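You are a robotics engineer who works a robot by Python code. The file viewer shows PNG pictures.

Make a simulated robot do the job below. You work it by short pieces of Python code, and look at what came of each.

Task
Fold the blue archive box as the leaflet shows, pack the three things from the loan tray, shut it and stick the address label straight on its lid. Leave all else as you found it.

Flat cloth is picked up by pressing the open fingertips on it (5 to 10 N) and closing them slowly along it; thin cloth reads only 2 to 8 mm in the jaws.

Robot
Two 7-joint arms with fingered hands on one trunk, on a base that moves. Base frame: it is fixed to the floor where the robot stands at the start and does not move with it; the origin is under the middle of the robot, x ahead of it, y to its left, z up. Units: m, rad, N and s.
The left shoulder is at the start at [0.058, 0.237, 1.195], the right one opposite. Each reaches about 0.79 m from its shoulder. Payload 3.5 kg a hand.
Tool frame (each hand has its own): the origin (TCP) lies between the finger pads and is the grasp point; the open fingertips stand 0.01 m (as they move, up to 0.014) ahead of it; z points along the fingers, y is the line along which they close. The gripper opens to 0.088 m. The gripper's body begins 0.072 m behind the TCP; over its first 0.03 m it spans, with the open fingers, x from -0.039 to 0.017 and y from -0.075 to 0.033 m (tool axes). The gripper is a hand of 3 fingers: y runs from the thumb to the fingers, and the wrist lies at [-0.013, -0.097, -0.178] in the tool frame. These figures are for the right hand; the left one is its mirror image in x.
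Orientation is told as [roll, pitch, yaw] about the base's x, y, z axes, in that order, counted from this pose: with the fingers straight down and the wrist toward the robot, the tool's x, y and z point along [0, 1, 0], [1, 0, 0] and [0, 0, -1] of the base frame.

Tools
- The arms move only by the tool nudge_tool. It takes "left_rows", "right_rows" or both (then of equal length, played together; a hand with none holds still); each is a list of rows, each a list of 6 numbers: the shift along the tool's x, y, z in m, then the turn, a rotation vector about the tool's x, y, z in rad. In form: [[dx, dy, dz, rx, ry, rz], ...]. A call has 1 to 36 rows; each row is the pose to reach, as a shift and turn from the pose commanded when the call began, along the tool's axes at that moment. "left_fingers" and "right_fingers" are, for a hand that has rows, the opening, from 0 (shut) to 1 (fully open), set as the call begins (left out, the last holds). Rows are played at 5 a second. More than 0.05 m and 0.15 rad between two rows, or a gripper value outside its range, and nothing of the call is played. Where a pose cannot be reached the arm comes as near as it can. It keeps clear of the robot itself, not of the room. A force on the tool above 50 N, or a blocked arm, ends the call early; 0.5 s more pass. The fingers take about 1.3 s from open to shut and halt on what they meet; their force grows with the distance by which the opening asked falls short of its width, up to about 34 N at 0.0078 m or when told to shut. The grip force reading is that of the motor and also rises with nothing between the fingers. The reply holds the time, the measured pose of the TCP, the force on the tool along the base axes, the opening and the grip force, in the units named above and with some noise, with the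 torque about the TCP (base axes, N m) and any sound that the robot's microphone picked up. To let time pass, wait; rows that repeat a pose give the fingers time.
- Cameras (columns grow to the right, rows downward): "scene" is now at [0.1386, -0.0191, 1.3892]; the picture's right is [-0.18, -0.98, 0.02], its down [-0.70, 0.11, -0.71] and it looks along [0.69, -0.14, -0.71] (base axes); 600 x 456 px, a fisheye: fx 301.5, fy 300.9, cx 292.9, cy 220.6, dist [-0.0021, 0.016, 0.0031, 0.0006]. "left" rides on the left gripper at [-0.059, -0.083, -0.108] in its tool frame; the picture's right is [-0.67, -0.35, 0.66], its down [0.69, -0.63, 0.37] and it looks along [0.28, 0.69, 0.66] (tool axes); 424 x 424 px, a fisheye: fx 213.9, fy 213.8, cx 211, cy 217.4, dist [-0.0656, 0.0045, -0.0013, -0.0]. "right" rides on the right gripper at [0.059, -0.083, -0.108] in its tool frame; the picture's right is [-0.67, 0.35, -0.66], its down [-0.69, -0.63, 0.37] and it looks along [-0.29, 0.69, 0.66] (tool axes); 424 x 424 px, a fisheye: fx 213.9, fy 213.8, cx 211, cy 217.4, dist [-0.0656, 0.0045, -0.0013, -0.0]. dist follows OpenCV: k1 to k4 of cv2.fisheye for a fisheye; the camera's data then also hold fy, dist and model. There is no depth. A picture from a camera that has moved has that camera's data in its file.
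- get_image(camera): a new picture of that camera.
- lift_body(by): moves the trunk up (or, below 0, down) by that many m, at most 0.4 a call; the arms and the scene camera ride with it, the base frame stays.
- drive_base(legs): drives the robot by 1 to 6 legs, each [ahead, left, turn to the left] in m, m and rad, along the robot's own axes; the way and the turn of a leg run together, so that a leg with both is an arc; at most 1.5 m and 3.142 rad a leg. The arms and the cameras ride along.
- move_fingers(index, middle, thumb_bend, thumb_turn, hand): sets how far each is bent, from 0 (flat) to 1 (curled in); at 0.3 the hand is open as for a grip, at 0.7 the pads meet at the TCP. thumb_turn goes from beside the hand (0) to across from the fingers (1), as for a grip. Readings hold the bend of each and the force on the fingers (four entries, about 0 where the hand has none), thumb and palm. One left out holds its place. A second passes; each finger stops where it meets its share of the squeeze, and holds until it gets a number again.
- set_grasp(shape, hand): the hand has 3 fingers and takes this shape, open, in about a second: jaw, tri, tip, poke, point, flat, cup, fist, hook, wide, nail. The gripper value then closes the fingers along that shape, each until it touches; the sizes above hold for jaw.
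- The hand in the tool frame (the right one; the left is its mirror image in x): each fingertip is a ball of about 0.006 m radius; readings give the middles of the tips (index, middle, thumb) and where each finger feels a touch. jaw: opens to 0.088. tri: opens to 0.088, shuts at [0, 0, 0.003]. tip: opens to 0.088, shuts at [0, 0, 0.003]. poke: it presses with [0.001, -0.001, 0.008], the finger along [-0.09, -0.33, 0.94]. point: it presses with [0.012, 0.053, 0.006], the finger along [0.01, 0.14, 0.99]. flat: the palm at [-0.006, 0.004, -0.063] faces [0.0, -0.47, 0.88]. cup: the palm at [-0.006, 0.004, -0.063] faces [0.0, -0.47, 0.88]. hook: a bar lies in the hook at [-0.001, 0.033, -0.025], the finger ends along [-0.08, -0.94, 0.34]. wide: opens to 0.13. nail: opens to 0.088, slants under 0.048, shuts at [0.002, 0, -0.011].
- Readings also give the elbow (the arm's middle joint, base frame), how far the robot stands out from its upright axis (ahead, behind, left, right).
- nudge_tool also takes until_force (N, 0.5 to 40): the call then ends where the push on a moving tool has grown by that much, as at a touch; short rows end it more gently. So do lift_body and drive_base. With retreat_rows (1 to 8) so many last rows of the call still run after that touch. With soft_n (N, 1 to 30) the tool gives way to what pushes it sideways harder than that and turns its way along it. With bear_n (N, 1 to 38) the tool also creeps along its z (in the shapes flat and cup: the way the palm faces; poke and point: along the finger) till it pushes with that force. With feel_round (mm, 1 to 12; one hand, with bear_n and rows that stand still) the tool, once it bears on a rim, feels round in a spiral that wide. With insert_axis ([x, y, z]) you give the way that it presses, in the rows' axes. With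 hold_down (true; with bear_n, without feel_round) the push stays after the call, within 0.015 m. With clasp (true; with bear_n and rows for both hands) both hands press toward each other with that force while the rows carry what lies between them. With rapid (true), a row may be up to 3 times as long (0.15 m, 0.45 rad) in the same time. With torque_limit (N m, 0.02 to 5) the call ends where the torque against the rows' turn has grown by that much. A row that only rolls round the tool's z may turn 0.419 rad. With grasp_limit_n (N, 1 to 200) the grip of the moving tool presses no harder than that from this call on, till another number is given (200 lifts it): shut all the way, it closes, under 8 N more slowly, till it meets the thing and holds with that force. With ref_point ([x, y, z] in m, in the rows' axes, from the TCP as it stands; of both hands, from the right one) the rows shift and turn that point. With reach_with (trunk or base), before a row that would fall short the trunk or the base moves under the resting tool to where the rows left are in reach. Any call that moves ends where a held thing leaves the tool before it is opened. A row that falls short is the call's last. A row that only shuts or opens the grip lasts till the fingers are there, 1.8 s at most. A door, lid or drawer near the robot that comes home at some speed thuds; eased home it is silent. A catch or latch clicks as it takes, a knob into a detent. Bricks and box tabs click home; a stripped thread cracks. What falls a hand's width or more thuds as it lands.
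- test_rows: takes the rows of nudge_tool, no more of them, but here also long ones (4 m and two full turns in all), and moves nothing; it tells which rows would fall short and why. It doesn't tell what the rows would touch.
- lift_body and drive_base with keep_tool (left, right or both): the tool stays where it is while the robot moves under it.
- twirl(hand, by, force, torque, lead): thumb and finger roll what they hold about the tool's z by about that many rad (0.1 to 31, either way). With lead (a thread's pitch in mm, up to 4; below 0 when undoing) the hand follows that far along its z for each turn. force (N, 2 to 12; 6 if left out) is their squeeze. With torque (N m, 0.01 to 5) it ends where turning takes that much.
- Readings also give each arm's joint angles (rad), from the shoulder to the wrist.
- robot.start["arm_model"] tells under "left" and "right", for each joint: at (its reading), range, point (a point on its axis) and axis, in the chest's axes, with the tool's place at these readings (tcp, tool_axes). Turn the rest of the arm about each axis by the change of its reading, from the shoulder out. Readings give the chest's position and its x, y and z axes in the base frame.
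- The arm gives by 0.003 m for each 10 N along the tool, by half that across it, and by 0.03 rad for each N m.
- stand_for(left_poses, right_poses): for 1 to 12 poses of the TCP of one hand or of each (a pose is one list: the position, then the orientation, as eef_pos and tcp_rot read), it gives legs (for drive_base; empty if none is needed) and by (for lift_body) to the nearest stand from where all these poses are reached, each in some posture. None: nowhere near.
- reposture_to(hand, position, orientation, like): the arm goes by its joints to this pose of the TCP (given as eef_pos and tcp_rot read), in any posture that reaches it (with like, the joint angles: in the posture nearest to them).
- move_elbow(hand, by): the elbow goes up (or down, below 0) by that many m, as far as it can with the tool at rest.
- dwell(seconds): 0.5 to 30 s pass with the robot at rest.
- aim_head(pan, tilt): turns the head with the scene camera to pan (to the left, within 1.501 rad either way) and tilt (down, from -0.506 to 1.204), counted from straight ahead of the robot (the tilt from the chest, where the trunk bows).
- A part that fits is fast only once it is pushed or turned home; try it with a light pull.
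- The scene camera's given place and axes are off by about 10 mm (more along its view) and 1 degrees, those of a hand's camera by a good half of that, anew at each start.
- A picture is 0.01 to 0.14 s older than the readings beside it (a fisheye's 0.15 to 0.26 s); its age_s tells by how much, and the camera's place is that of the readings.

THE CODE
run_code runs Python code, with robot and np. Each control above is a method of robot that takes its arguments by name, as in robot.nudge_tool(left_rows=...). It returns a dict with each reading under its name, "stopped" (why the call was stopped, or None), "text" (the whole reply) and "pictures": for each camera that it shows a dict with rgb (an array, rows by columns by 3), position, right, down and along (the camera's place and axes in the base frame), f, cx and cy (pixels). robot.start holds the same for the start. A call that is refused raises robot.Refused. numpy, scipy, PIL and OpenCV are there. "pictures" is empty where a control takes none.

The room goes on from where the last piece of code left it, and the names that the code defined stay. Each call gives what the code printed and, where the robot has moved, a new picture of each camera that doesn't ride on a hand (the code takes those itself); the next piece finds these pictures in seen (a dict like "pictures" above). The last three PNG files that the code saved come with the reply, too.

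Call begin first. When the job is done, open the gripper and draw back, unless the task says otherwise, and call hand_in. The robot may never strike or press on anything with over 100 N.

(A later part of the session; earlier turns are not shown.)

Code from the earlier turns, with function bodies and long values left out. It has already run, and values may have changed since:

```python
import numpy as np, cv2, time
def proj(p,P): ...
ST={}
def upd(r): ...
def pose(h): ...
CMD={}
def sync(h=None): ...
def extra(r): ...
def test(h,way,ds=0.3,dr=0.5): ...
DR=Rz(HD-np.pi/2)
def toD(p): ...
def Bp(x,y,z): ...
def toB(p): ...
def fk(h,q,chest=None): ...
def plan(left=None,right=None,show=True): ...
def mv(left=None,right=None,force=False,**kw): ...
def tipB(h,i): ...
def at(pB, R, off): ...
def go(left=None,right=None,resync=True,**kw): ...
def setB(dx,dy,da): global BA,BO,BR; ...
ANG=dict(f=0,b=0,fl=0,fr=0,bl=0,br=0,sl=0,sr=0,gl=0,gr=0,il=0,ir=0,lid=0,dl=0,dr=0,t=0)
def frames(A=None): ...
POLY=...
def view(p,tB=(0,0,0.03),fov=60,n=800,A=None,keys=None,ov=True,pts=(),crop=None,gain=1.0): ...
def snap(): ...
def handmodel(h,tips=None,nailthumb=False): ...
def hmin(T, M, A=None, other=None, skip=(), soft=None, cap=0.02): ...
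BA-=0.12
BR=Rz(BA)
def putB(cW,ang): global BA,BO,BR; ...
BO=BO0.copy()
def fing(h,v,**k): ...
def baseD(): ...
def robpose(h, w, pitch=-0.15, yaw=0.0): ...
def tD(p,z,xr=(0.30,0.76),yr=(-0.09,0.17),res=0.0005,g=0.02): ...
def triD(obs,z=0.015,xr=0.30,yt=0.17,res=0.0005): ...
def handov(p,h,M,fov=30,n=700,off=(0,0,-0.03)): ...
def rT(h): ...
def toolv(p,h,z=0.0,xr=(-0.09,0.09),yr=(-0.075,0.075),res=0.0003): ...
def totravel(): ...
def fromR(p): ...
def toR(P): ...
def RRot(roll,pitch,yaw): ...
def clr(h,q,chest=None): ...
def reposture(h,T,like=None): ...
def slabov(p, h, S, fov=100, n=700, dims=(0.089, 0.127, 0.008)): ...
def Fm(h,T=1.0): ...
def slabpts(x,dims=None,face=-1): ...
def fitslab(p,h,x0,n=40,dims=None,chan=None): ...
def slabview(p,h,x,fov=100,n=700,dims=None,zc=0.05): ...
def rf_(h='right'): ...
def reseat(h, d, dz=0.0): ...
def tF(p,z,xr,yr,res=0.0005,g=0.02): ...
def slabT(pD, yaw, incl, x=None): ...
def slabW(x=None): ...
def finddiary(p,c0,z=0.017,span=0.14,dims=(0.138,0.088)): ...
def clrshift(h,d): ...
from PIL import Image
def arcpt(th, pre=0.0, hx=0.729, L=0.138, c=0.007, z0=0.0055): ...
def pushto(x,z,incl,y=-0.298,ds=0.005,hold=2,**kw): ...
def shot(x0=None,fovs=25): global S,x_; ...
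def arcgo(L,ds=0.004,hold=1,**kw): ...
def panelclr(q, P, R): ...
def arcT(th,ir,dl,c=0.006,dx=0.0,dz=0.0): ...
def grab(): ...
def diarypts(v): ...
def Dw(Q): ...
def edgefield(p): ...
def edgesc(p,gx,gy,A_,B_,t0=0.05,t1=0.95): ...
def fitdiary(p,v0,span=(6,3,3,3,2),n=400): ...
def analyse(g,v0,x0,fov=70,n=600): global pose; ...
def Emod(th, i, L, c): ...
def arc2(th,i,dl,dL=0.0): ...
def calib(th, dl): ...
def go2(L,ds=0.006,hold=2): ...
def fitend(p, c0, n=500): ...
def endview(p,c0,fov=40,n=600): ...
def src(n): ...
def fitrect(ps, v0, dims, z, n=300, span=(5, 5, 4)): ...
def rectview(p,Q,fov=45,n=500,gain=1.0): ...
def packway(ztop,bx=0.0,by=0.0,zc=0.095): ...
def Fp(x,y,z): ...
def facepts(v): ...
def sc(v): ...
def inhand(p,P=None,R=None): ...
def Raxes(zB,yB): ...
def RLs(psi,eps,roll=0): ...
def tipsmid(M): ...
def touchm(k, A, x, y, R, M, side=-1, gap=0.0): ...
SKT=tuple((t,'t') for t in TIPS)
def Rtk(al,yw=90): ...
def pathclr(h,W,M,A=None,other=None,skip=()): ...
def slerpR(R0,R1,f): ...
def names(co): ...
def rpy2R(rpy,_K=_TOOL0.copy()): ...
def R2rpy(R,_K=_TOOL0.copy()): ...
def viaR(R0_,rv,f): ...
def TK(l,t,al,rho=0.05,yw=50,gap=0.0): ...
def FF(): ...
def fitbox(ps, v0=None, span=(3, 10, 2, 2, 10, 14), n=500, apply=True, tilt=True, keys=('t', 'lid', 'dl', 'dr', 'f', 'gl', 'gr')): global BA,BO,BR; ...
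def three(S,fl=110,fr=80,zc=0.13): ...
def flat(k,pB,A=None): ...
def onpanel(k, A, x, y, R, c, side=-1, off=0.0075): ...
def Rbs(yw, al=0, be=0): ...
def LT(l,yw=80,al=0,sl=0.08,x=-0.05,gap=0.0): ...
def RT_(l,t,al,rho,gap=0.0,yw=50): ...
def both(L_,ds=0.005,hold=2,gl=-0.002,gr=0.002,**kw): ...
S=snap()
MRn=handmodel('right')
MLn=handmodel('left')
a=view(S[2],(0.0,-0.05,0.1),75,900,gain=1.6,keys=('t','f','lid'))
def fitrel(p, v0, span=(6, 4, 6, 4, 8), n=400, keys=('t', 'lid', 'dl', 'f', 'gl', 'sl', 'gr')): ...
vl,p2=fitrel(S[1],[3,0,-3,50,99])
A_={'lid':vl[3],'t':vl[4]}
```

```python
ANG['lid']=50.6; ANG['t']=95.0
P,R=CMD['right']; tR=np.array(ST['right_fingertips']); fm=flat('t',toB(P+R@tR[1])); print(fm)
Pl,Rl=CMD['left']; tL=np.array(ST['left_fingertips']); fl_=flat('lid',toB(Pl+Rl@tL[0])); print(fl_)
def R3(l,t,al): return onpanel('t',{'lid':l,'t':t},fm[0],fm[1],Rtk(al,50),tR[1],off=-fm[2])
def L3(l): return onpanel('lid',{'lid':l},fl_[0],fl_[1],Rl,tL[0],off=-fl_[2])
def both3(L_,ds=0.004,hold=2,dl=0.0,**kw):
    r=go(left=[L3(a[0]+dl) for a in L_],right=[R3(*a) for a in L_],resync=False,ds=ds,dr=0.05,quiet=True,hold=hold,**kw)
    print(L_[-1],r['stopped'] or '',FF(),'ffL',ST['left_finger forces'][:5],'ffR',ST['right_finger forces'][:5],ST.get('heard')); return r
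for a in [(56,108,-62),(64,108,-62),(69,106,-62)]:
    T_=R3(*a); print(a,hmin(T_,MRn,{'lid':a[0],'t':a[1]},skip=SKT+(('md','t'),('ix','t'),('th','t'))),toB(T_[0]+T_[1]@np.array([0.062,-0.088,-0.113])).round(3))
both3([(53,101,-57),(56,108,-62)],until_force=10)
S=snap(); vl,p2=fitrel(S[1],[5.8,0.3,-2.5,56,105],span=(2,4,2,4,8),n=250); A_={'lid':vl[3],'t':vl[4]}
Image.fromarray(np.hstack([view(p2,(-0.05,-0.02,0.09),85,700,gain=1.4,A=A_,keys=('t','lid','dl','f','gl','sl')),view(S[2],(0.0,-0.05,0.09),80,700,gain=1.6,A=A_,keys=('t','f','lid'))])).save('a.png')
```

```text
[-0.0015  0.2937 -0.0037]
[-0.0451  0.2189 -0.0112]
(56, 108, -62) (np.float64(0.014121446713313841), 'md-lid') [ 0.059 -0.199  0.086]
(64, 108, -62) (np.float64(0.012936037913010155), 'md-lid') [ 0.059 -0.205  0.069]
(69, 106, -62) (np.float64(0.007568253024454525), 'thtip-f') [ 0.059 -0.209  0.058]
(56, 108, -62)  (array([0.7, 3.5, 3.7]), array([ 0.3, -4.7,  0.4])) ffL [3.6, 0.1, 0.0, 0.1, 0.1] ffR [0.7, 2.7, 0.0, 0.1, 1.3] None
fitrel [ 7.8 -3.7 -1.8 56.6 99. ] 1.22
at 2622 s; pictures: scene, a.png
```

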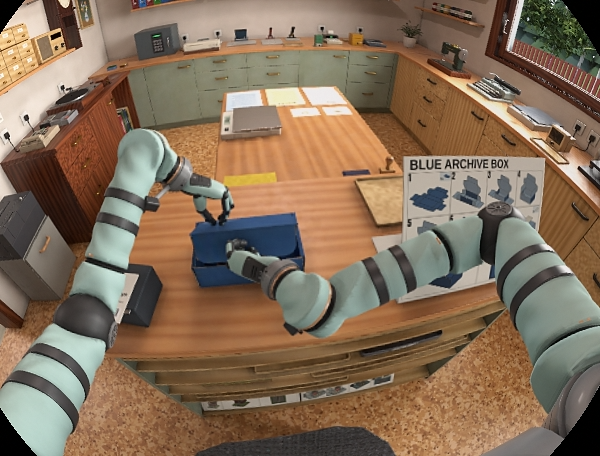

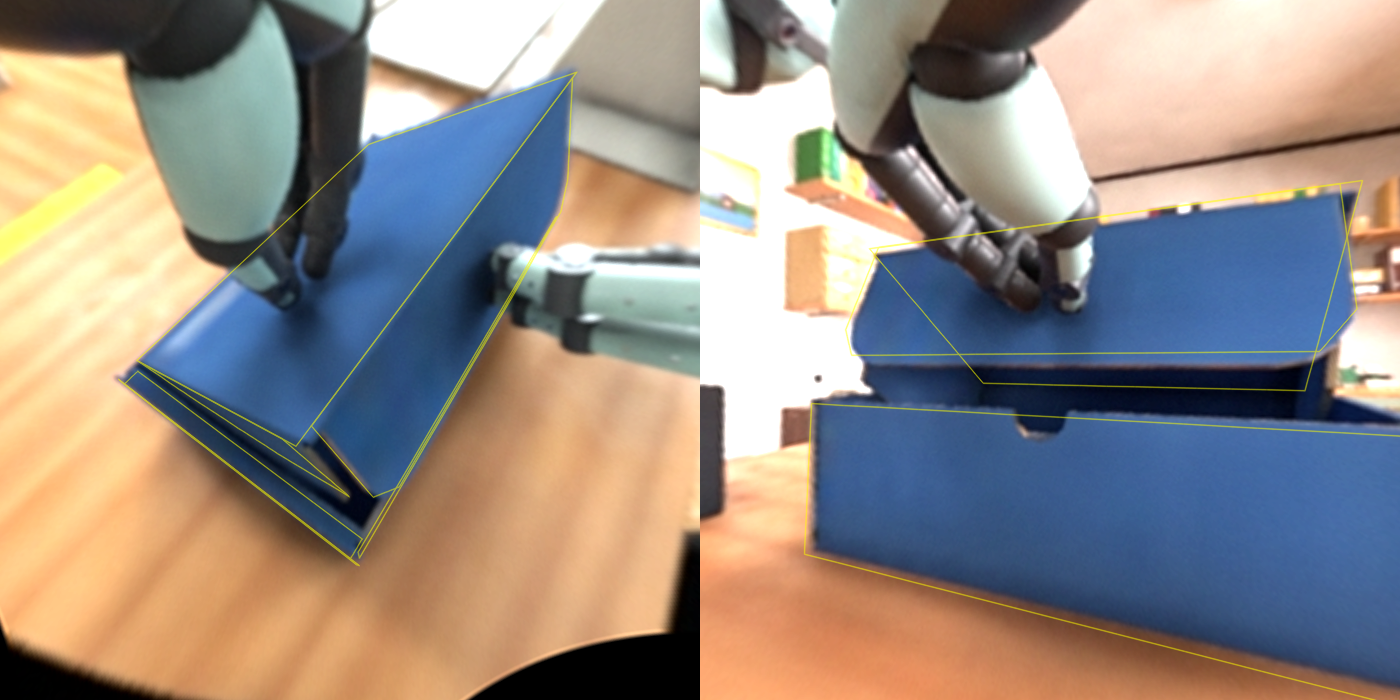

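```python
setB(0,0.004,0); ANG['lid']=57.3; ANG['t']=100.0
def recal():
    global fm,fl_,Rl
    P,R=CMD['right']; fm=flat('t',toB(P+R@tR[1])); Pl,Rl=CMD['left']; fl_=flat('lid',toB(Pl+Rl@tL[0])); print(fm.round(4),fl_.round(4))
recal()
both3([(57.3,101,-62)],dl=2.0,until_force=10)
both3([(58,108,-64)],dl=2.5,until_force=10)
S=snap(); vl,p2=fitrel(S[1],[7,0.3,-2.2,59,105],span=(2,4,2,3,7),n=250); A_={'lid':vl[3],'t':vl[4]}
Image.fromarray(np.hstack([view(p2,(-0.06,-0.05,0.08),60,700,gain=1.4,ov=False),view(p2,(-0.06,-0.05,0.08),60,700,gain=1.4,A=A_,keys=('t','lid','dl','f','gl','sl'))])).save('a.png')
```

```text
[-0.0015  0.2926 -0.0038] [-0.0451  0.222  -0.0108]
(57.3, 101, -62)  (array([-0.3,  3.8,  3.7]), array([ 0.2, -3.1,  0.3])) ffL [3.4, 0.0, 0.0, 0.1, 0.0] ffR [0.6, 2.5, 0.2, 0.0, 0.0] None
(58, 108, -64)  (array([0.3, 1.8, 4.1]), array([ 1.4, -3.6, -0.1])) ffL [3.0, 0.0, 0.0, 0.0, 0.0] ffR [1.7, 1.8, 0.0, 0.1, 0.0] None
fitrel [  7.8   1.   -5.8  59.1 110.4] 1.06
at 2625 s; pictures: scene, a.png
```

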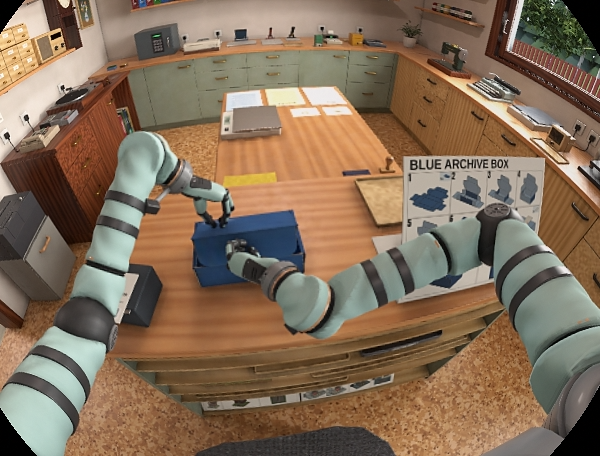

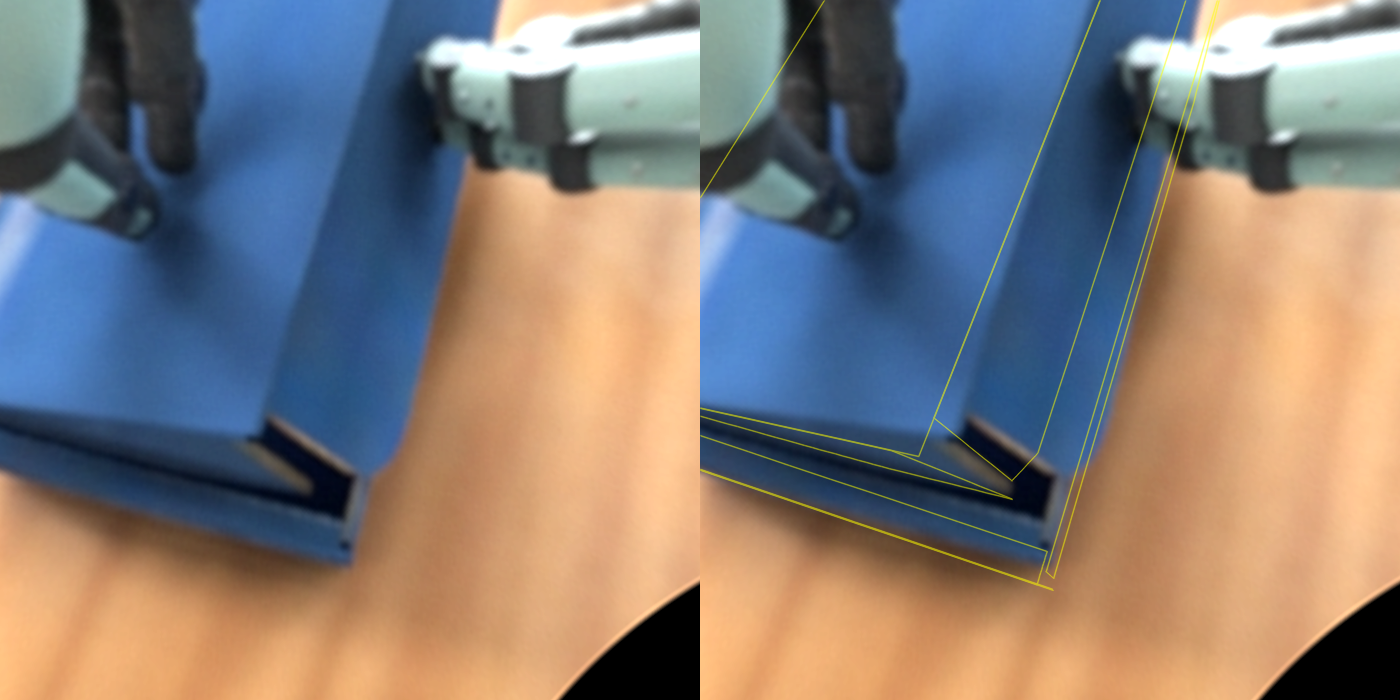

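```python
r=go(right=[R3(59,95,-60),R3(59,80,-50),R3(59,62,-38),R3(59,45,-25)],resync=False,ds=0.005,dr=0.08,quiet=True); print(r['stopped'],ST['right_finger forces'])
P,R=CMD['right']; r=go(right=(P+BR@np.array([0.01,-0.025,0.03]),R),resync=False,ds=0.008,quiet=True,hold=2); print(FF(),ST['left_finger forces'],ST['right_finger forces'])
S=snap(); v=fitbox([S[0],S[2]],[3,3,3,0.0,60,62],span=(4,5,3,0.3,4,12),n=500,tilt=False)
vl,p2=fitrel(S[1],[6,0.3,-2.5,ANG['lid'],ANG['t']],span=(2,2,2,2,4),n=150)
three([S[0],p2,S[2]],fl=100,zc=0.09); print(toD(BO).round(4),BA-0.265)
```

```text
None [0.2, 0.0, 0.1, 0.0, 0.0, 0.0]
(array([1. , 1.4, 2.5]), array([0.2, 0.2, 0.4])) [1.2, 0.0, 0.0, 0.0, 0.0, 0.0] [0.0, 0.0, 0.1, 0.0, 0.0, 0.1]
fitbox [-2.3  8.3  3.2  0.1 61.2 70.9] 1.23
fitrel [ 3.4  2.4 -3.3 62.1 72.6] 1.27
[-0.0041 -0.0802 -0.003 ] -0.010174575598618285
at 2629 s; pictures: scene, a.png
```

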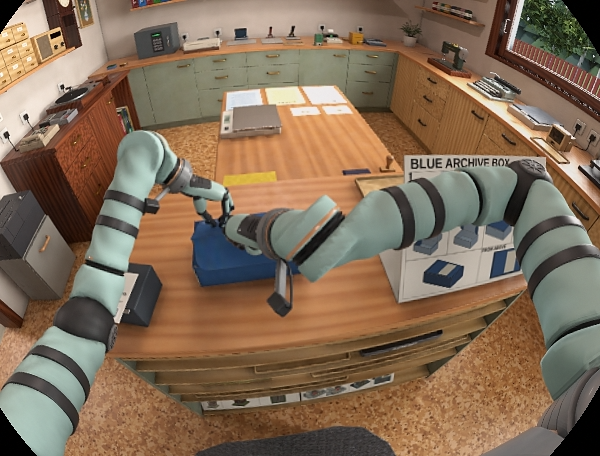

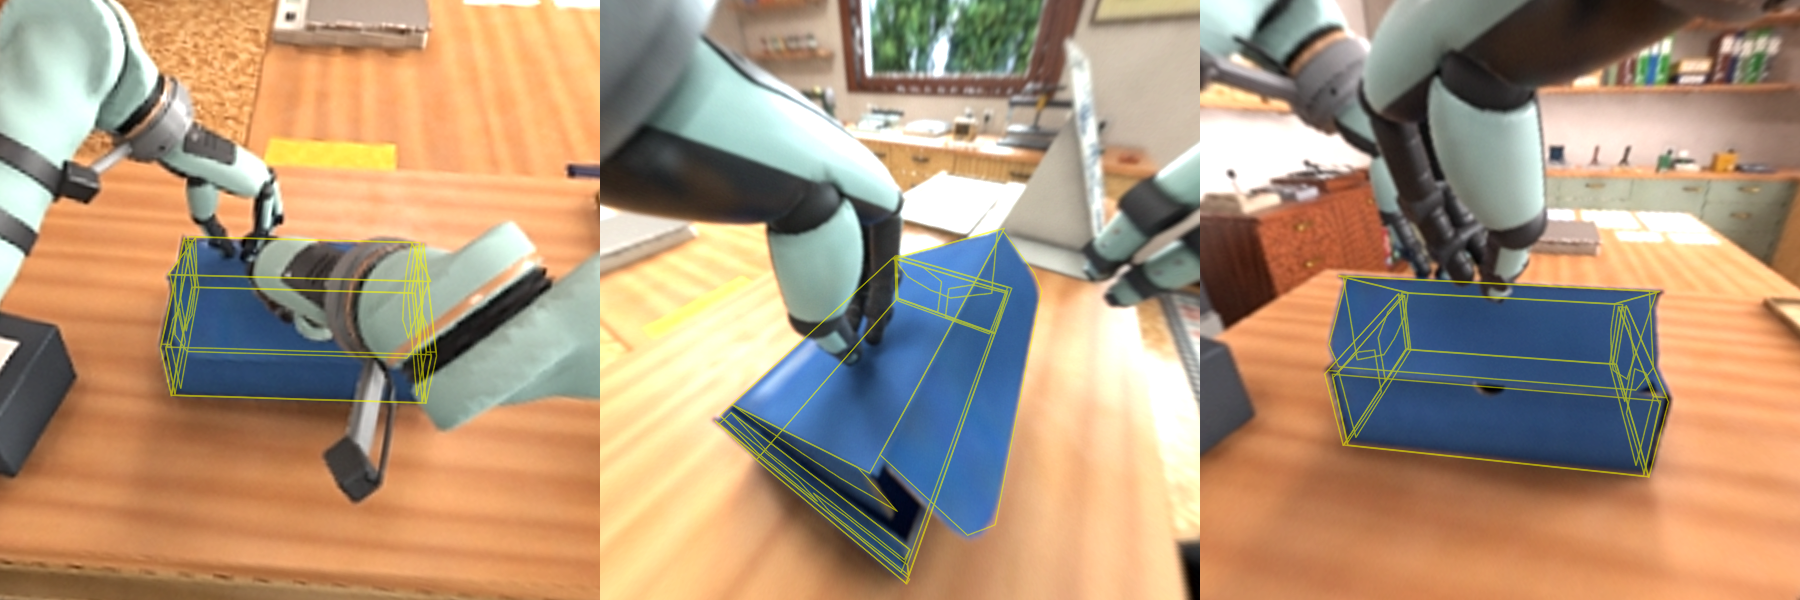

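```python
ANG['lid']=61.6; ANG['t']=71.5
go(right=(None,None),rf=0.15,hold=2,resync=False,quiet=True); go(right=(None,None),rf=0.03,hold=3,resync=False,quiet=True)
tR=np.array(ST['right_fingertips']); MRn=handmodel('right'); Pl,Rl=CMD['left']; fl_=flat('lid',toB(Pl+Rl@tL[0])); xl=flat('lid',tipB('left',0))[0]; print(fl_.round(4),xl)
go(left=L3(57.5),resync=False,ds=0.002,quiet=True)
def R4(l,t,al,off=0.0075,rho=0.046): return onpanel('t',{'lid':l,'t':t},xl+0.003,0.268+rho,Rtk(al,50),tR[2],off=off)
W=[R4(57,71,-35,0.04),R4(57,71,-35,0.014)]
print(pathclr('right',W,MRn,{'lid':57},other=(pose('left'),MLn)))
for a in [(56,85,-48),(55.5,98,-58),(55,108,-66),(62,108,-68),(68,106,-68)]:
    T_=R4(*a); print(a,hmin(T_,MRn,{'lid':a[0],'t':a[1]},other=(pose('left'),MLn),skip=(('thtip','t'),('th','t'),('md','t'),('ix','t'))),toB(T_[0]+T_[1]@np.array([0.062,-0.088,-0.113])).round(3))
plan(right=W+[R4(55,108,-66),R4(68,106,-68)]); print(test('right',W+[R4(55,108,-66),R4(68,106,-68)],0.03,0.14).split('\n')[0][:200])
```

```text
[-0.0432  0.227  -0.0096] -0.044463727321734925
(0.006, 'mdtip-t', 10, 11)
(56, 85, -48) (np.float64(-0.0007844798397546055), 'mdtip-t') [-0.001 -0.223  0.121]
(55.5, 98, -58) (np.float64(-0.001409305648431794), 'mdtip-t') [ 0.008 -0.212  0.092]
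(55, 108, -66) (np.float64(-0.0017144305836069764), 'mdtip-t') [ 0.016 -0.199  0.074]
(62, 108, -68) (np.float64(-0.0028931500246954745), 'mdtip-t') [ 0.018 -0.201  0.054]
(68, 106, -68) (np.float64(-0.003838340669834629), 'mdtip-t') [ 0.018 -0.204  0.041]
right {'ik': 0.0, 'leaflet': 0.096, 'holder': 0.126, 'table': 0.026} q [ 1.24  0.54 -1.66  1.83 -0.2  -1.18  1.15] elbow [ 0.31 -0.25  0.24]
arm-arm 0.056
every row is in reach
at 2633 s; pictures: scene
```

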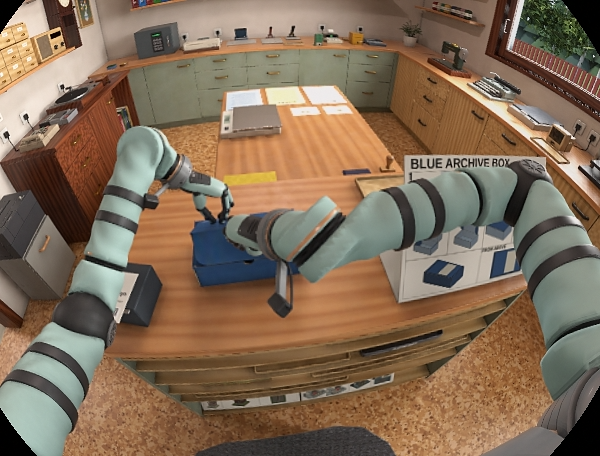

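```python
mv(right=W[:1],ds=0.015,quiet=True); go(right=W[1],resync=False,ds=0.006,quiet=True,until_force=3)
r=go(right=[R4(56.5,73,-36),R4(56,85,-48),R4(55.5,98,-58),R4(55,108,-66)],resync=False,ds=0.004,dr=0.06,quiet=True,hold=1,until_force=9)
print(r['stopped'],FF(),'ffL',ST['left_finger forces'][:5],'ffR',ST['right_finger forces'][:5])
S=snap(); vl,p2=fitrel(S[1],[3.4,2.4,-3.3,57.5,103],span=(2,4,2,3,7),n=250); A_={'lid':vl[3],'t':vl[4]}
Image.fromarray(np.hstack([view(p2,(-0.06,-0.05,0.08),60,700,gain=1.4,ov=False),view(p2,(-0.06,-0.05,0.08),60,700,gain=1.4,A=A_,keys=('t','lid','dl','f','gl','sl'))])).save('a.png'); print(toB(np.array(p2['position'])).round(3))
```

```text
None (array([1.1, 1.3, 3.5]), array([-0.2, -1.5, -0.1])) ffL [1.7, 0.0, 0.1, 0.0, 0.1] ffR [0.0, 0.0, 0.0, 0.0, 2.1]
fitrel [ 3.8 -0.5 -3.7 57.8 98.7] 1.14
[-0.12  -0.065  0.234]
at 2639 s; pictures: scene, a.png
```

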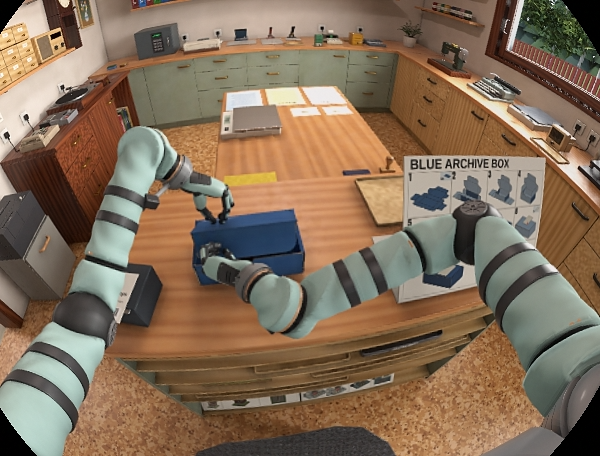

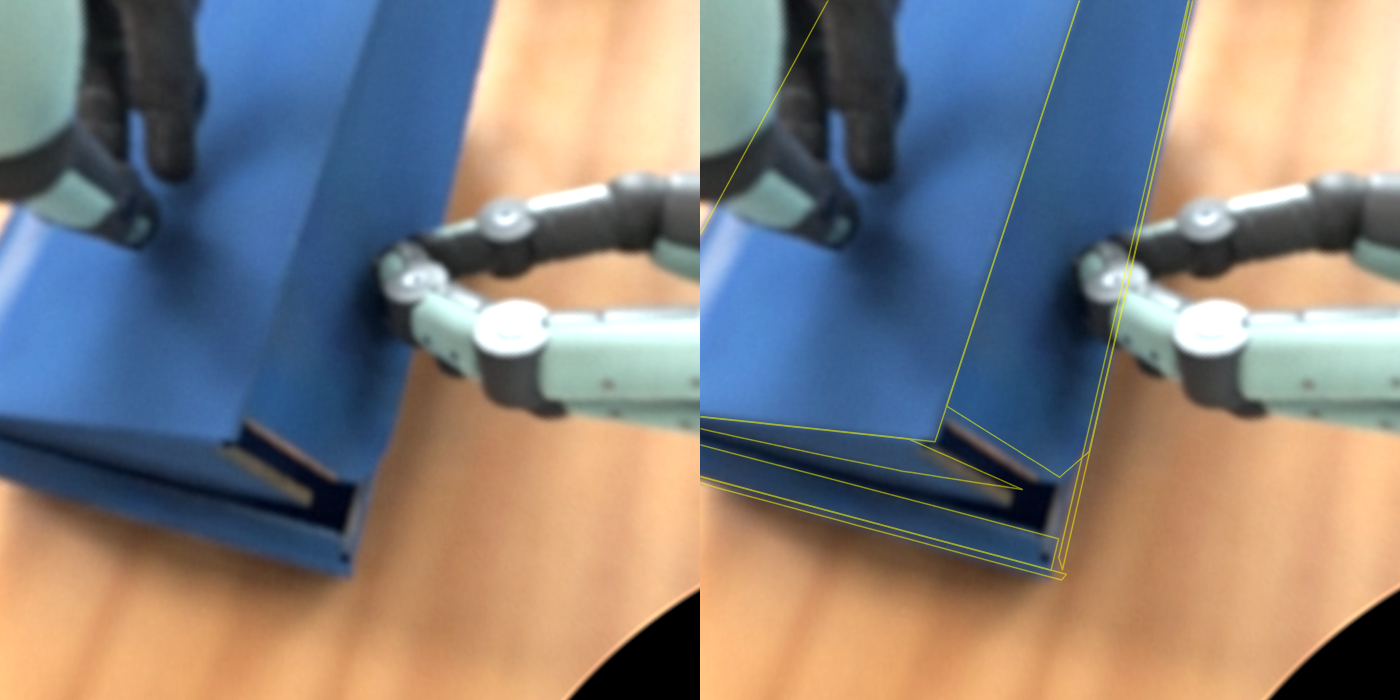

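```python
P,R=CMD['right']
r=go(right=(P+BR@np.array([0,0.009,0.001]),R),resync=False,ds=0.003,quiet=True,hold=1,until_force=9)
print(r['stopped'],FF(),'ffL',ST['left_finger forces'][:5],'ffR',ST['right_finger forces'][:5])
S=snap(); vl,p2=fitrel(S[1],[3.8,-1.5,-3.7,58,106],span=(2,4,2,3,7),n=200); A_={'lid':vl[3],'t':vl[4]}
Image.fromarray(np.hstack([view(p2,(-0.06,-0.05,0.08),60,700,gain=1.4,ov=False),view(p2,(-0.06,-0.05,0.08),60,700,gain=1.4,A=A_,keys=('t','lid','dl','f','gl','sl'))])).save('a.png')
```

```text
None (array([0.3, 2.3, 3.7]), array([ 0.6, -3.8, -0.1])) ffL [2.6, 0.0, 0.0, 0.0, 0.1] ffR [0.1, 1.9, 0.0, 0.0, 1.2]
fitrel [  3.1  -6.5  -8.1  63.8 100.2] 1.2
at 2640 s; pictures: scene, a.png
```

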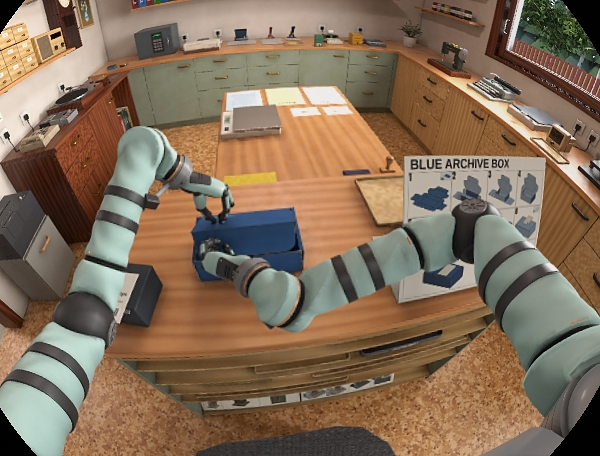

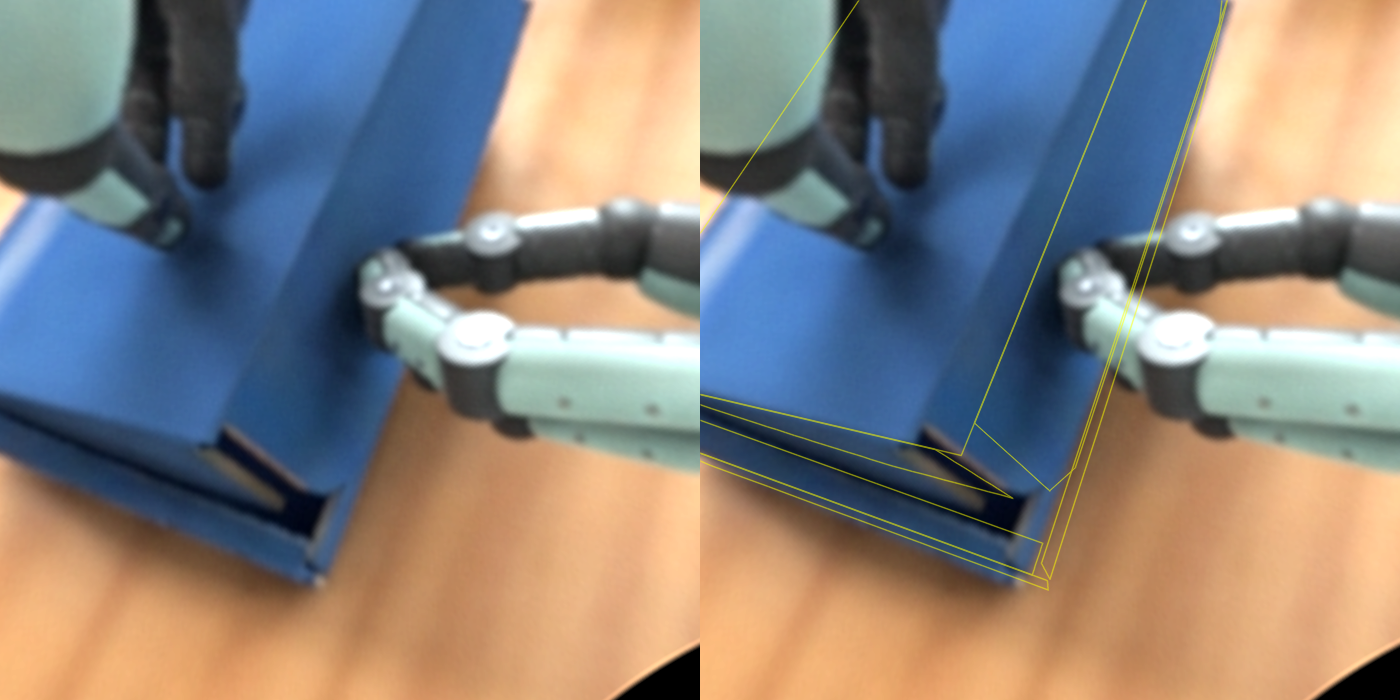

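```python
r=go(right=[R4(57,100,-60),R4(57,85,-48),R4(57,70,-35),R4(57,60,-25,0.03)],resync=False,ds=0.005,dr=0.08,quiet=True); print(r['stopped'],ST['right_finger forces'])
P,R=CMD['right']; go(right=(Bp(0.05,-0.13,0.19),Rtk(-15,30)),resync=False,ds=0.02,quiet=True)
r=go(left=[L3(50),L3(42),L3(34),L3(26)],resync=False,ds=0.005,quiet=True); print(ST['left_finger forces'])
P,R=CMD['left']; go(left=[(P+BR@np.array([-0.01,0.015,0.03]),R),(Bp(-0.16,0.03,0.22),Rbs(65))],resync=False,ds=0.015,quiet=True,hold=1)
S=snap(); v=fitbox([S[0],S[2]],[0,7,-2,0.0,38,73],span=(4,6,3,0.3,8,8),n=600,tilt=False); three(S,fl=90,zc=0.1); print(toD(BO).round(4),BA-0.265,baseD())
```

```text
None [0.0, 0.0, 0.0, 0.1, 0.1, 0.1]
[0.0, 0.0, 0.1, 0.0, 0.1, 0.0]
fitbox [ 1.4 11.3 -3.4  0.4 47.5 78.5] 1.47
[-0.0026 -0.069  -0.003 ] -0.06871823165975754 [-0.009 -0.65   1.549]
at 2651 s; pictures: scene, a.png
```

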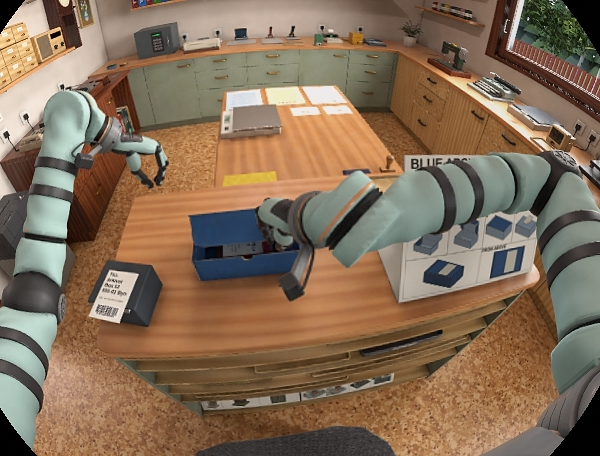

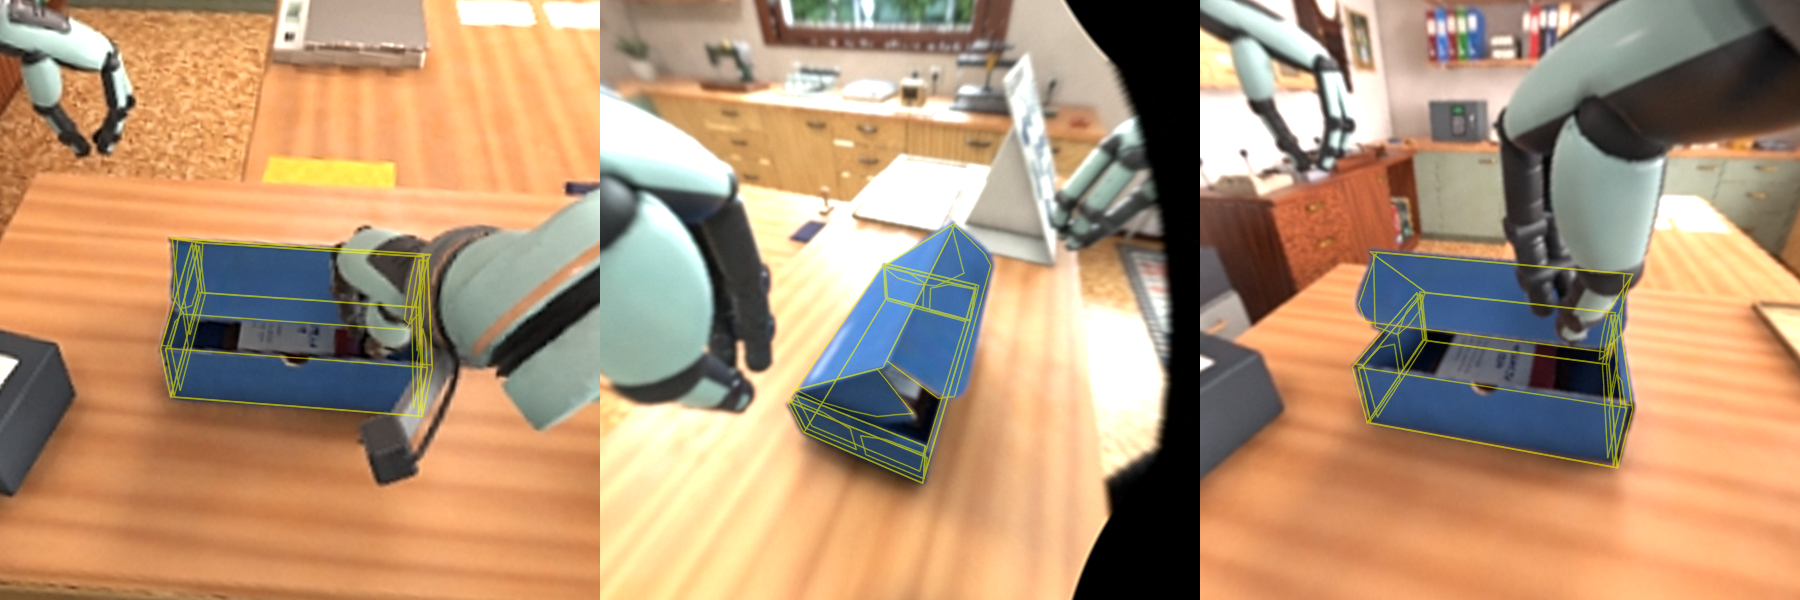

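```python
ANG['lid']=47.0
r=upd(robot.drive_base(legs=[[0.022,0.0,0]],keep_tool='both')); sync(); print(r['stopped'],baseD())
r=upd(robot.lift_body(by=-0.06,keep_tool='both')); sync(); print(r['stopped'],extra(r)[:200])
fing('left',0.9,hold=5,quiet=True); rf_('left'); MLo=handmodel('left'); tLo=np.array(ST['left_fingertips']); shL=fk('left',np.array(ST['left_joint angles']))[2][1]; print(toB(shL).round(3),clr('left',ST['left_joint angles']),clr('right',ST['right_joint angles']))
def BS(xc,al,z=0.05,gap=0.0,be=0):
    best=None
    for yw in np.arange(80,100,0.5):
        R_=Rbs(yw,al,be); d=(BR.T@R_@(tLo[0]-tLo[2]))[1]
        if best is None or abs(d)<best[0]: best=(abs(d),R_)
    return at((xc,0.0675+0.0075+gap,z),best[1],(tLo[0]+tLo[2])/2)
for xc in (-0.045,-0.03):
  for al in (0,-8,-14):
    for z in (0.05,0.06):
        T_=BS(xc,al,z); c=hmin(T_,MLo,skip=(('ixtip','b'),('thtip','b'))); print(xc,al,z,round(float(c[0]),4),c[1],round(float(np.linalg.norm(T_[0]+T_[1]@np.array([0.013,-0.097,-0.178])-shL)),3))
```

```text
None [-0.01  -0.628  1.546]
None 
[[-0.0048, 0.0454, 0.0033], [0.01, 0.0455, 0.0036], [-0.0001, -0.0458, 0.0025]] [0.34, 0.34, 0.33, 0.98] [0.1 0.  0. ] 0.0785 0.1
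[-0.209 -0.501  0.28 ] {'leaflet': np.float64(0.4262357099349717), 'holder': np.float64(0.09094490455916111), 'table': np.float64(0.15868505453261977)} {'leaflet': np.float64(0.14507468180777194), 'holder': np.float64(0.2875123992585585), 'table': np.float64(0.2438119768780929)}
-0.045 0 0.05 -0.002 th-lid 0.592
-0.045 0 0.06 -0.0008 th-b 0.591
-0.045 -8 0.05 -0.0049 th-lid 0.567
-0.045 -8 0.06 -0.0018 th-b 0.566
-0.045 -14 0.05 -0.007 th-lid 0.549
-0.045 -14 0.06 -0.0028 th-lid 0.548
-0.03 0 0.05 -0.002 th-lid 0.594
-0.03 0 0.06 -0.0008 th-b 0.593
-0.03 -8 0.05 -0.0049 th-lid 0.569
-0.03 -8 0.06 -0.0018 th-b 0.568
-0.03 -14 0.05 -0.007 th-lid 0.551
-0.03 -14 0.06 -0.0038 cam-dl 0.55
at 2657 s; pictures: scene
```

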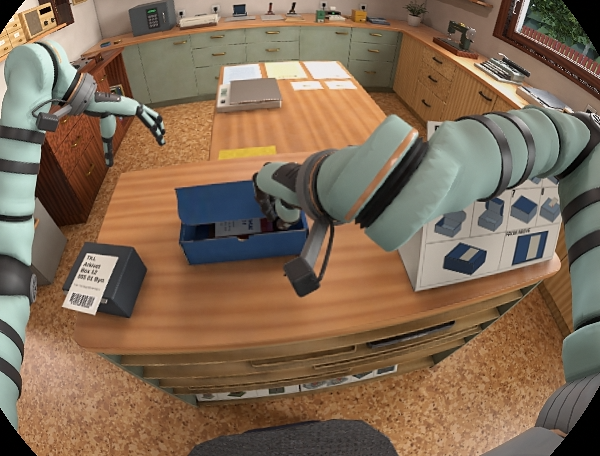

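```python
T1=BS(-0.04,-8,0.056,gap=0.014); W=[(T1[0]+BR@np.array([-0.05,0,0.10]),T1[1]),(T1[0]+[0,0,0.05],T1[1]),T1]
print(pathclr('left',W,MLo)); plan(left=W); t_=test('left',W,0.03,0.14).split('\n')[0][:250]; print(t_)
if t_.startswith('every'):
    go(right=(Bp(0.07,-0.15,0.21),Rtk(-15,30)),quiet=True)
    mv(left=W[:2],ds=0.02,quiet=True); r=go(left=W[2],resync=False,ds=0.008,until_force=3,quiet=True); print(r['stopped'])
    if not r['stopped']:
        Bo,Ba=BO.copy(),BA; Wp=[BS(-0.04,-8,0.056,gap=0.001)]
        for f in (0.33,0.66,1.0):
            putB(Bo+DR@np.array([0,-0.07*f,0]),Ba+(0.265-0.04-Ba)*f); Wp.append(BS(-0.04,-8+8*f,0.056-0.004*f,gap=0.001))
        print(plan(left=Wp,show=False)[0])
        r=go(left=Wp,resync=False,ds=0.005,until_force=6,quiet=True,hold=1); print(r['stopped'],ST['left_finger forces'],extra(r)[:200])
S=snap(); v=fitbox([S[0],S[2]],[0,0,0,0.0,47,78],span=(5,5,4,0.3,3,3),n=400,tilt=False); three(S,fl=100,zc=0.08); print(toD(BO).round(4),BA-0.265,[tipB('left',i).round(4).tolist() for i in range(3)])
```

```text
(0.0104, 'th-lid', 31, 32)
left {'ik': 0.0, 'leaflet': 0.33, 'holder': 0.075, 'table': 0.108} q [ 1.39  0.17 -0.09  0.57  1.48 -1.76 -0.78] elbow [-0.19 -0.21  0.21]
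arm-arm 0.166
every row is in reach
None
{'left': {'ik': np.float64(4.8013565846123323e-05), 'leaflet': np.float64(0.3144349082109294), 'holder': np.float64(0.01174923449978909), 'table': np.float64(0.07942837304938156)}}
None [0.5, 0.0, 0.0, 0.0, 0.1, 0.1] left joints allow a turn about the tool's z of: [0.698, -2.443]
fitbox [-2.4  0.2  0.5  3.7 45.3 74.7] 1.21
[-0.005  -0.1387 -0.003 ] -0.0317532774422469 [[0.0078, 0.0758, 0.0525], [0.0081, 0.0905, 0.0532], [-0.0826, 0.0761, 0.0545]]
at 2667 s; pictures: scene, a.png
```

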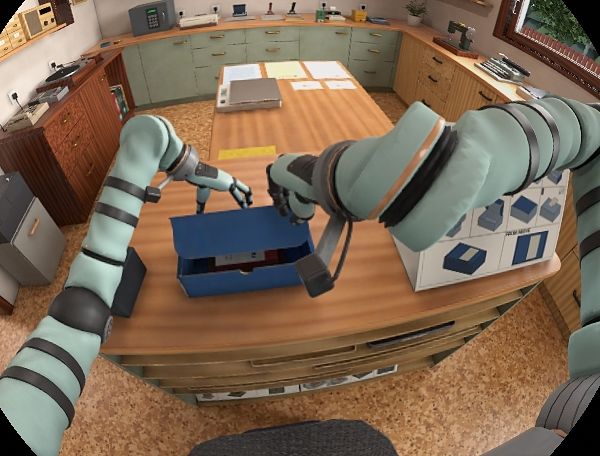

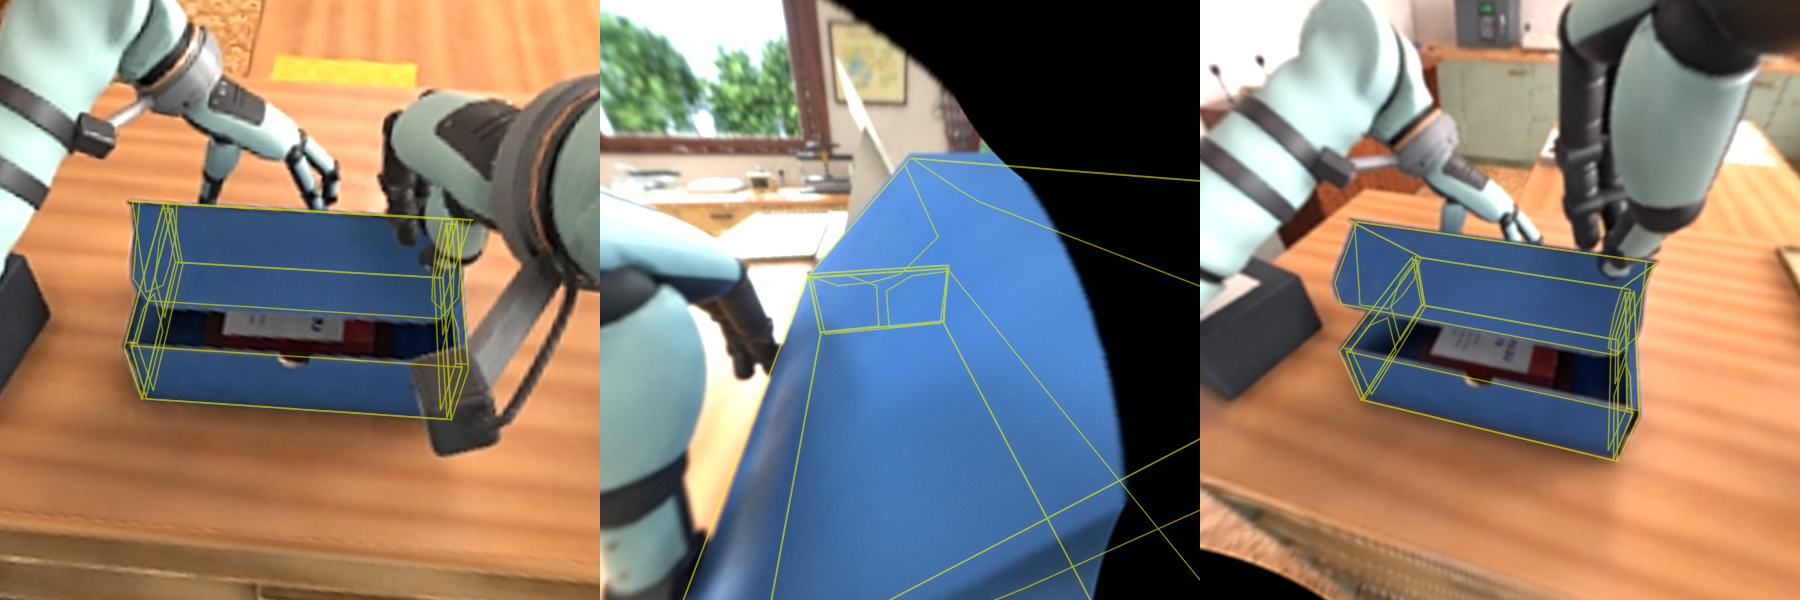

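```python
print(clr('left',ST['left_joint angles'])); ANG['lid']=46.0; ANG['t']=76.5; xl=-0.038; OL=(pose('left'),MLo)
W=[R4(46,76,-28,0.045),R4(46,76,-28,0.014)]; Wq=[R4(46,80,-32),R4(48,95,-48),R4(52,108,-60),R4(57,116,-66),R4(63,116,-68),R4(69,112,-68)]
print(pathclr('right',W,MRn,other=OL)); plan(right=W+Wq); print(test('right',W+Wq,0.03,0.14).split('\n')[0][:300])
```

```text
{'leaflet': np.float64(0.31353898761905535), 'holder': np.float64(0.016603510394302606), 'table': np.float64(0.08394168579385376)}
(0.0057, 'mdtip-t', 17, 18)
right {'ik': 0.0, 'leaflet': 0.058, 'holder': 0.136, 'table': 0.04} q [ 1.48  0.55 -1.77  2.24  0.16 -1.72  1.32] elbow [ 0.3  -0.12  0.23]
arm-arm 0.088
every row is in reach
at 2667 s; pictures: scene
```

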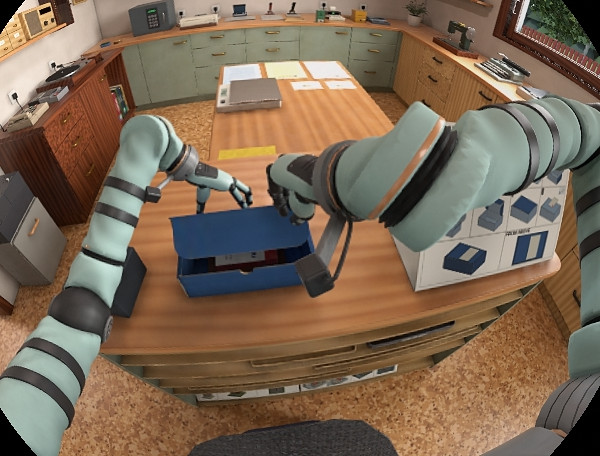

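```python
mv(right=W[:1],ds=0.02,quiet=True); print(clr('right',ST['right_joint angles'])); go(right=W[1],resync=False,ds=0.006,quiet=True,until_force=3)
FL0=np.array(ST['left_ft_force']); FR0=np.array(ST['right_ft_force'])
r=go(right=Wq[:2],resync=False,ds=0.005,dr=0.07,quiet=True,until_force=9); print(r['stopped'],round(clr('right',ST['right_joint angles'])['leaflet'],3))
r=go(right=Wq[2:4],resync=False,ds=0.005,dr=0.07,quiet=True,hold=1,until_force=9)
print(r['stopped'],FF(),'ffL',ST['left_finger forces'][:5],'ffR',ST['right_finger forces'][:5],round(clr('right',ST['right_joint angles'])['leaflet'],3))
S=snap(); Bsave=(BO.copy(),BA); v=fitbox([S[0],S[2]],[0,1,0,0.0,57,108],span=(1,2,1,0.3,4,8),n=250,tilt=False)
Image.fromarray(np.hstack([view(S[0],(0.02,-0.04,0.08),35,600,gain=1.5,ov=False),view(S[0],(0.02,-0.04,0.08),35,600,gain=1.5,keys=('t','f','lid')),view(S[2],(0.0,-0.05,0.08),90,600,gain=1.6,keys=('t','f','lid'))])).save('a.png')
```

```text
{'leaflet': np.float64(0.10830612793281953), 'holder': np.float64(0.2090214948542042), 'table': np.float64(0.22758407041092424)}
None 0.077
None (array([ 0.7,  3.4, -0.7]), array([ 1.4, -5.1,  1.9])) ffL [1.9, 0.0, 0.0, 0.0, 1.4] ffR [0.1, 5.6, 0.0, 0.0, 0.0] 0.067
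fitbox [ -0.1  -0.4  -0.8   0.7  55.2 110. ] 1.05
at 2674 s; pictures: scene, a.png
```

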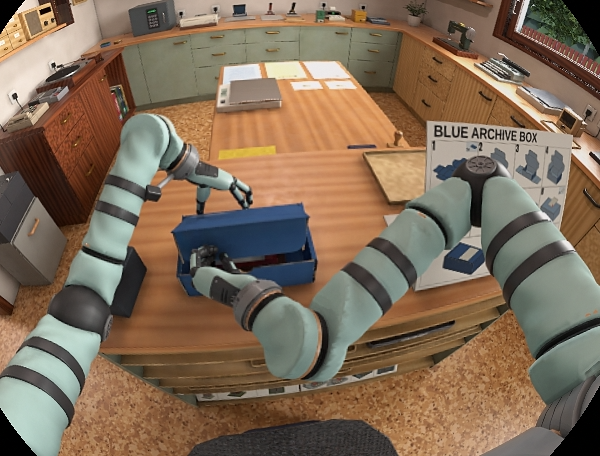

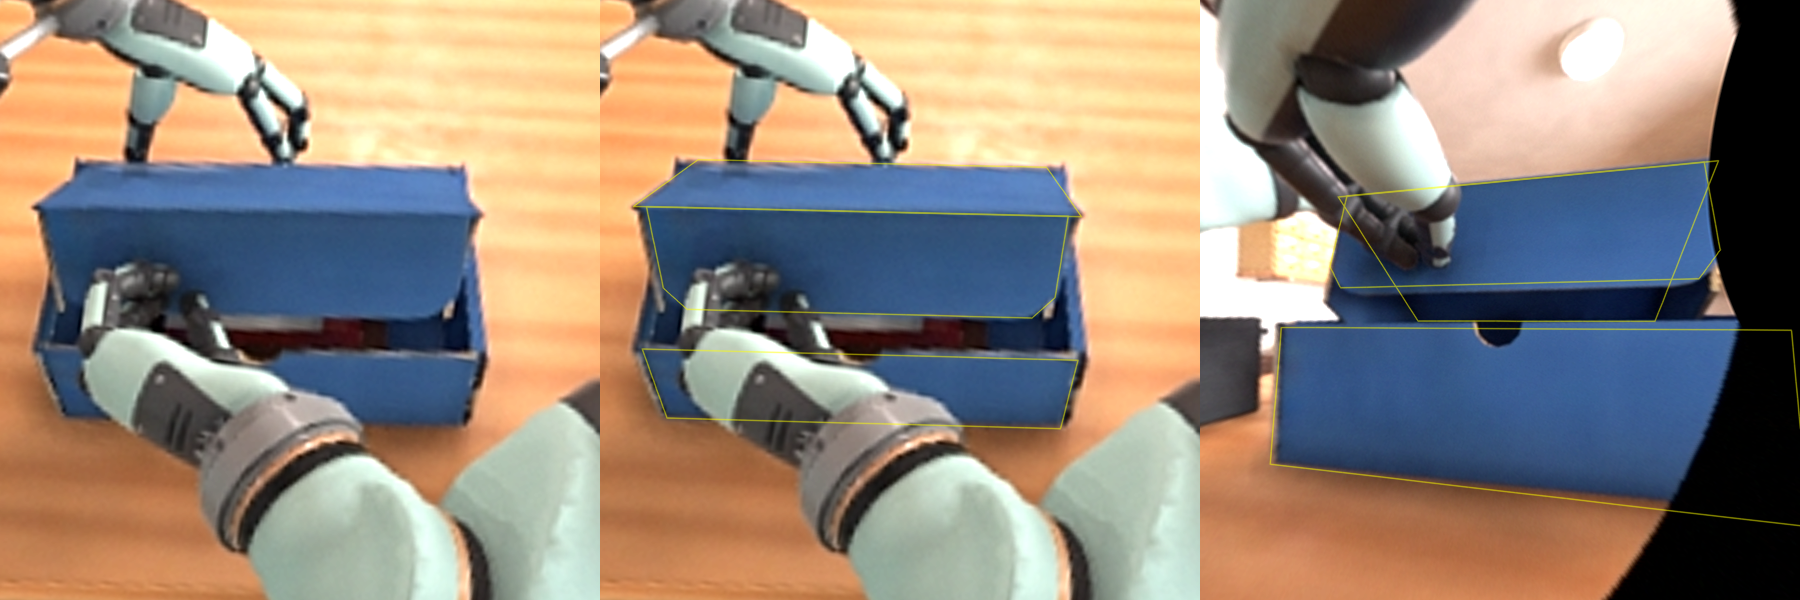

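```python
putB(*Bsave)
r=go(right=[R4(60,116,-67),R4(64,116,-68),R4(68,114.5,-68),R4(70.5,113,-68)],resync=False,ds=0.004,dr=0.07,quiet=True,hold=1,until_force=4)
print(r['stopped'],FF(),'ffL',ST['left_finger forces'][:5],'ffR',ST['right_finger forces'][:5],round(clr('right',ST['right_joint angles'])['leaflet'],3),ST.get('heard'))
S=snap(); v=fitbox([S[0],S[2]],[0,0,0,0.0,68,108],span=(1,1.5,1,0.3,4,6),n=200,tilt=False); putB(*Bsave)
Image.fromarray(np.hstack([view(S[0],(0.02,-0.04,0.08),35,600,gain=1.5,ov=False),view(S[0],(0.02,-0.04,0.08),35,600,gain=1.5,keys=('t','f','lid')),view(S[2],(0.0,-0.05,0.08),90,600,gain=1.6,ov=False)])).save('a.png')
```

```text
stopped in row 7 (right hand): the force on the tool changed by as much as was asked; the commanded pose now lies on the row's line, as far along as the tool got (array([ 1.5,  4.4, -0.9]), array([ 1.3, -6.2,  1.9])) ffL [2.6, 0.0, 0.0, 0.0, 2.5] ffR [0.1, 6.1, 0.1, 0.0, 0.0] 0.064 None
fitbox [ -0.9   1.2  -0.4   2.3  64.2 101.4] 1.06
at 2676 s; pictures: scene, a.png
```

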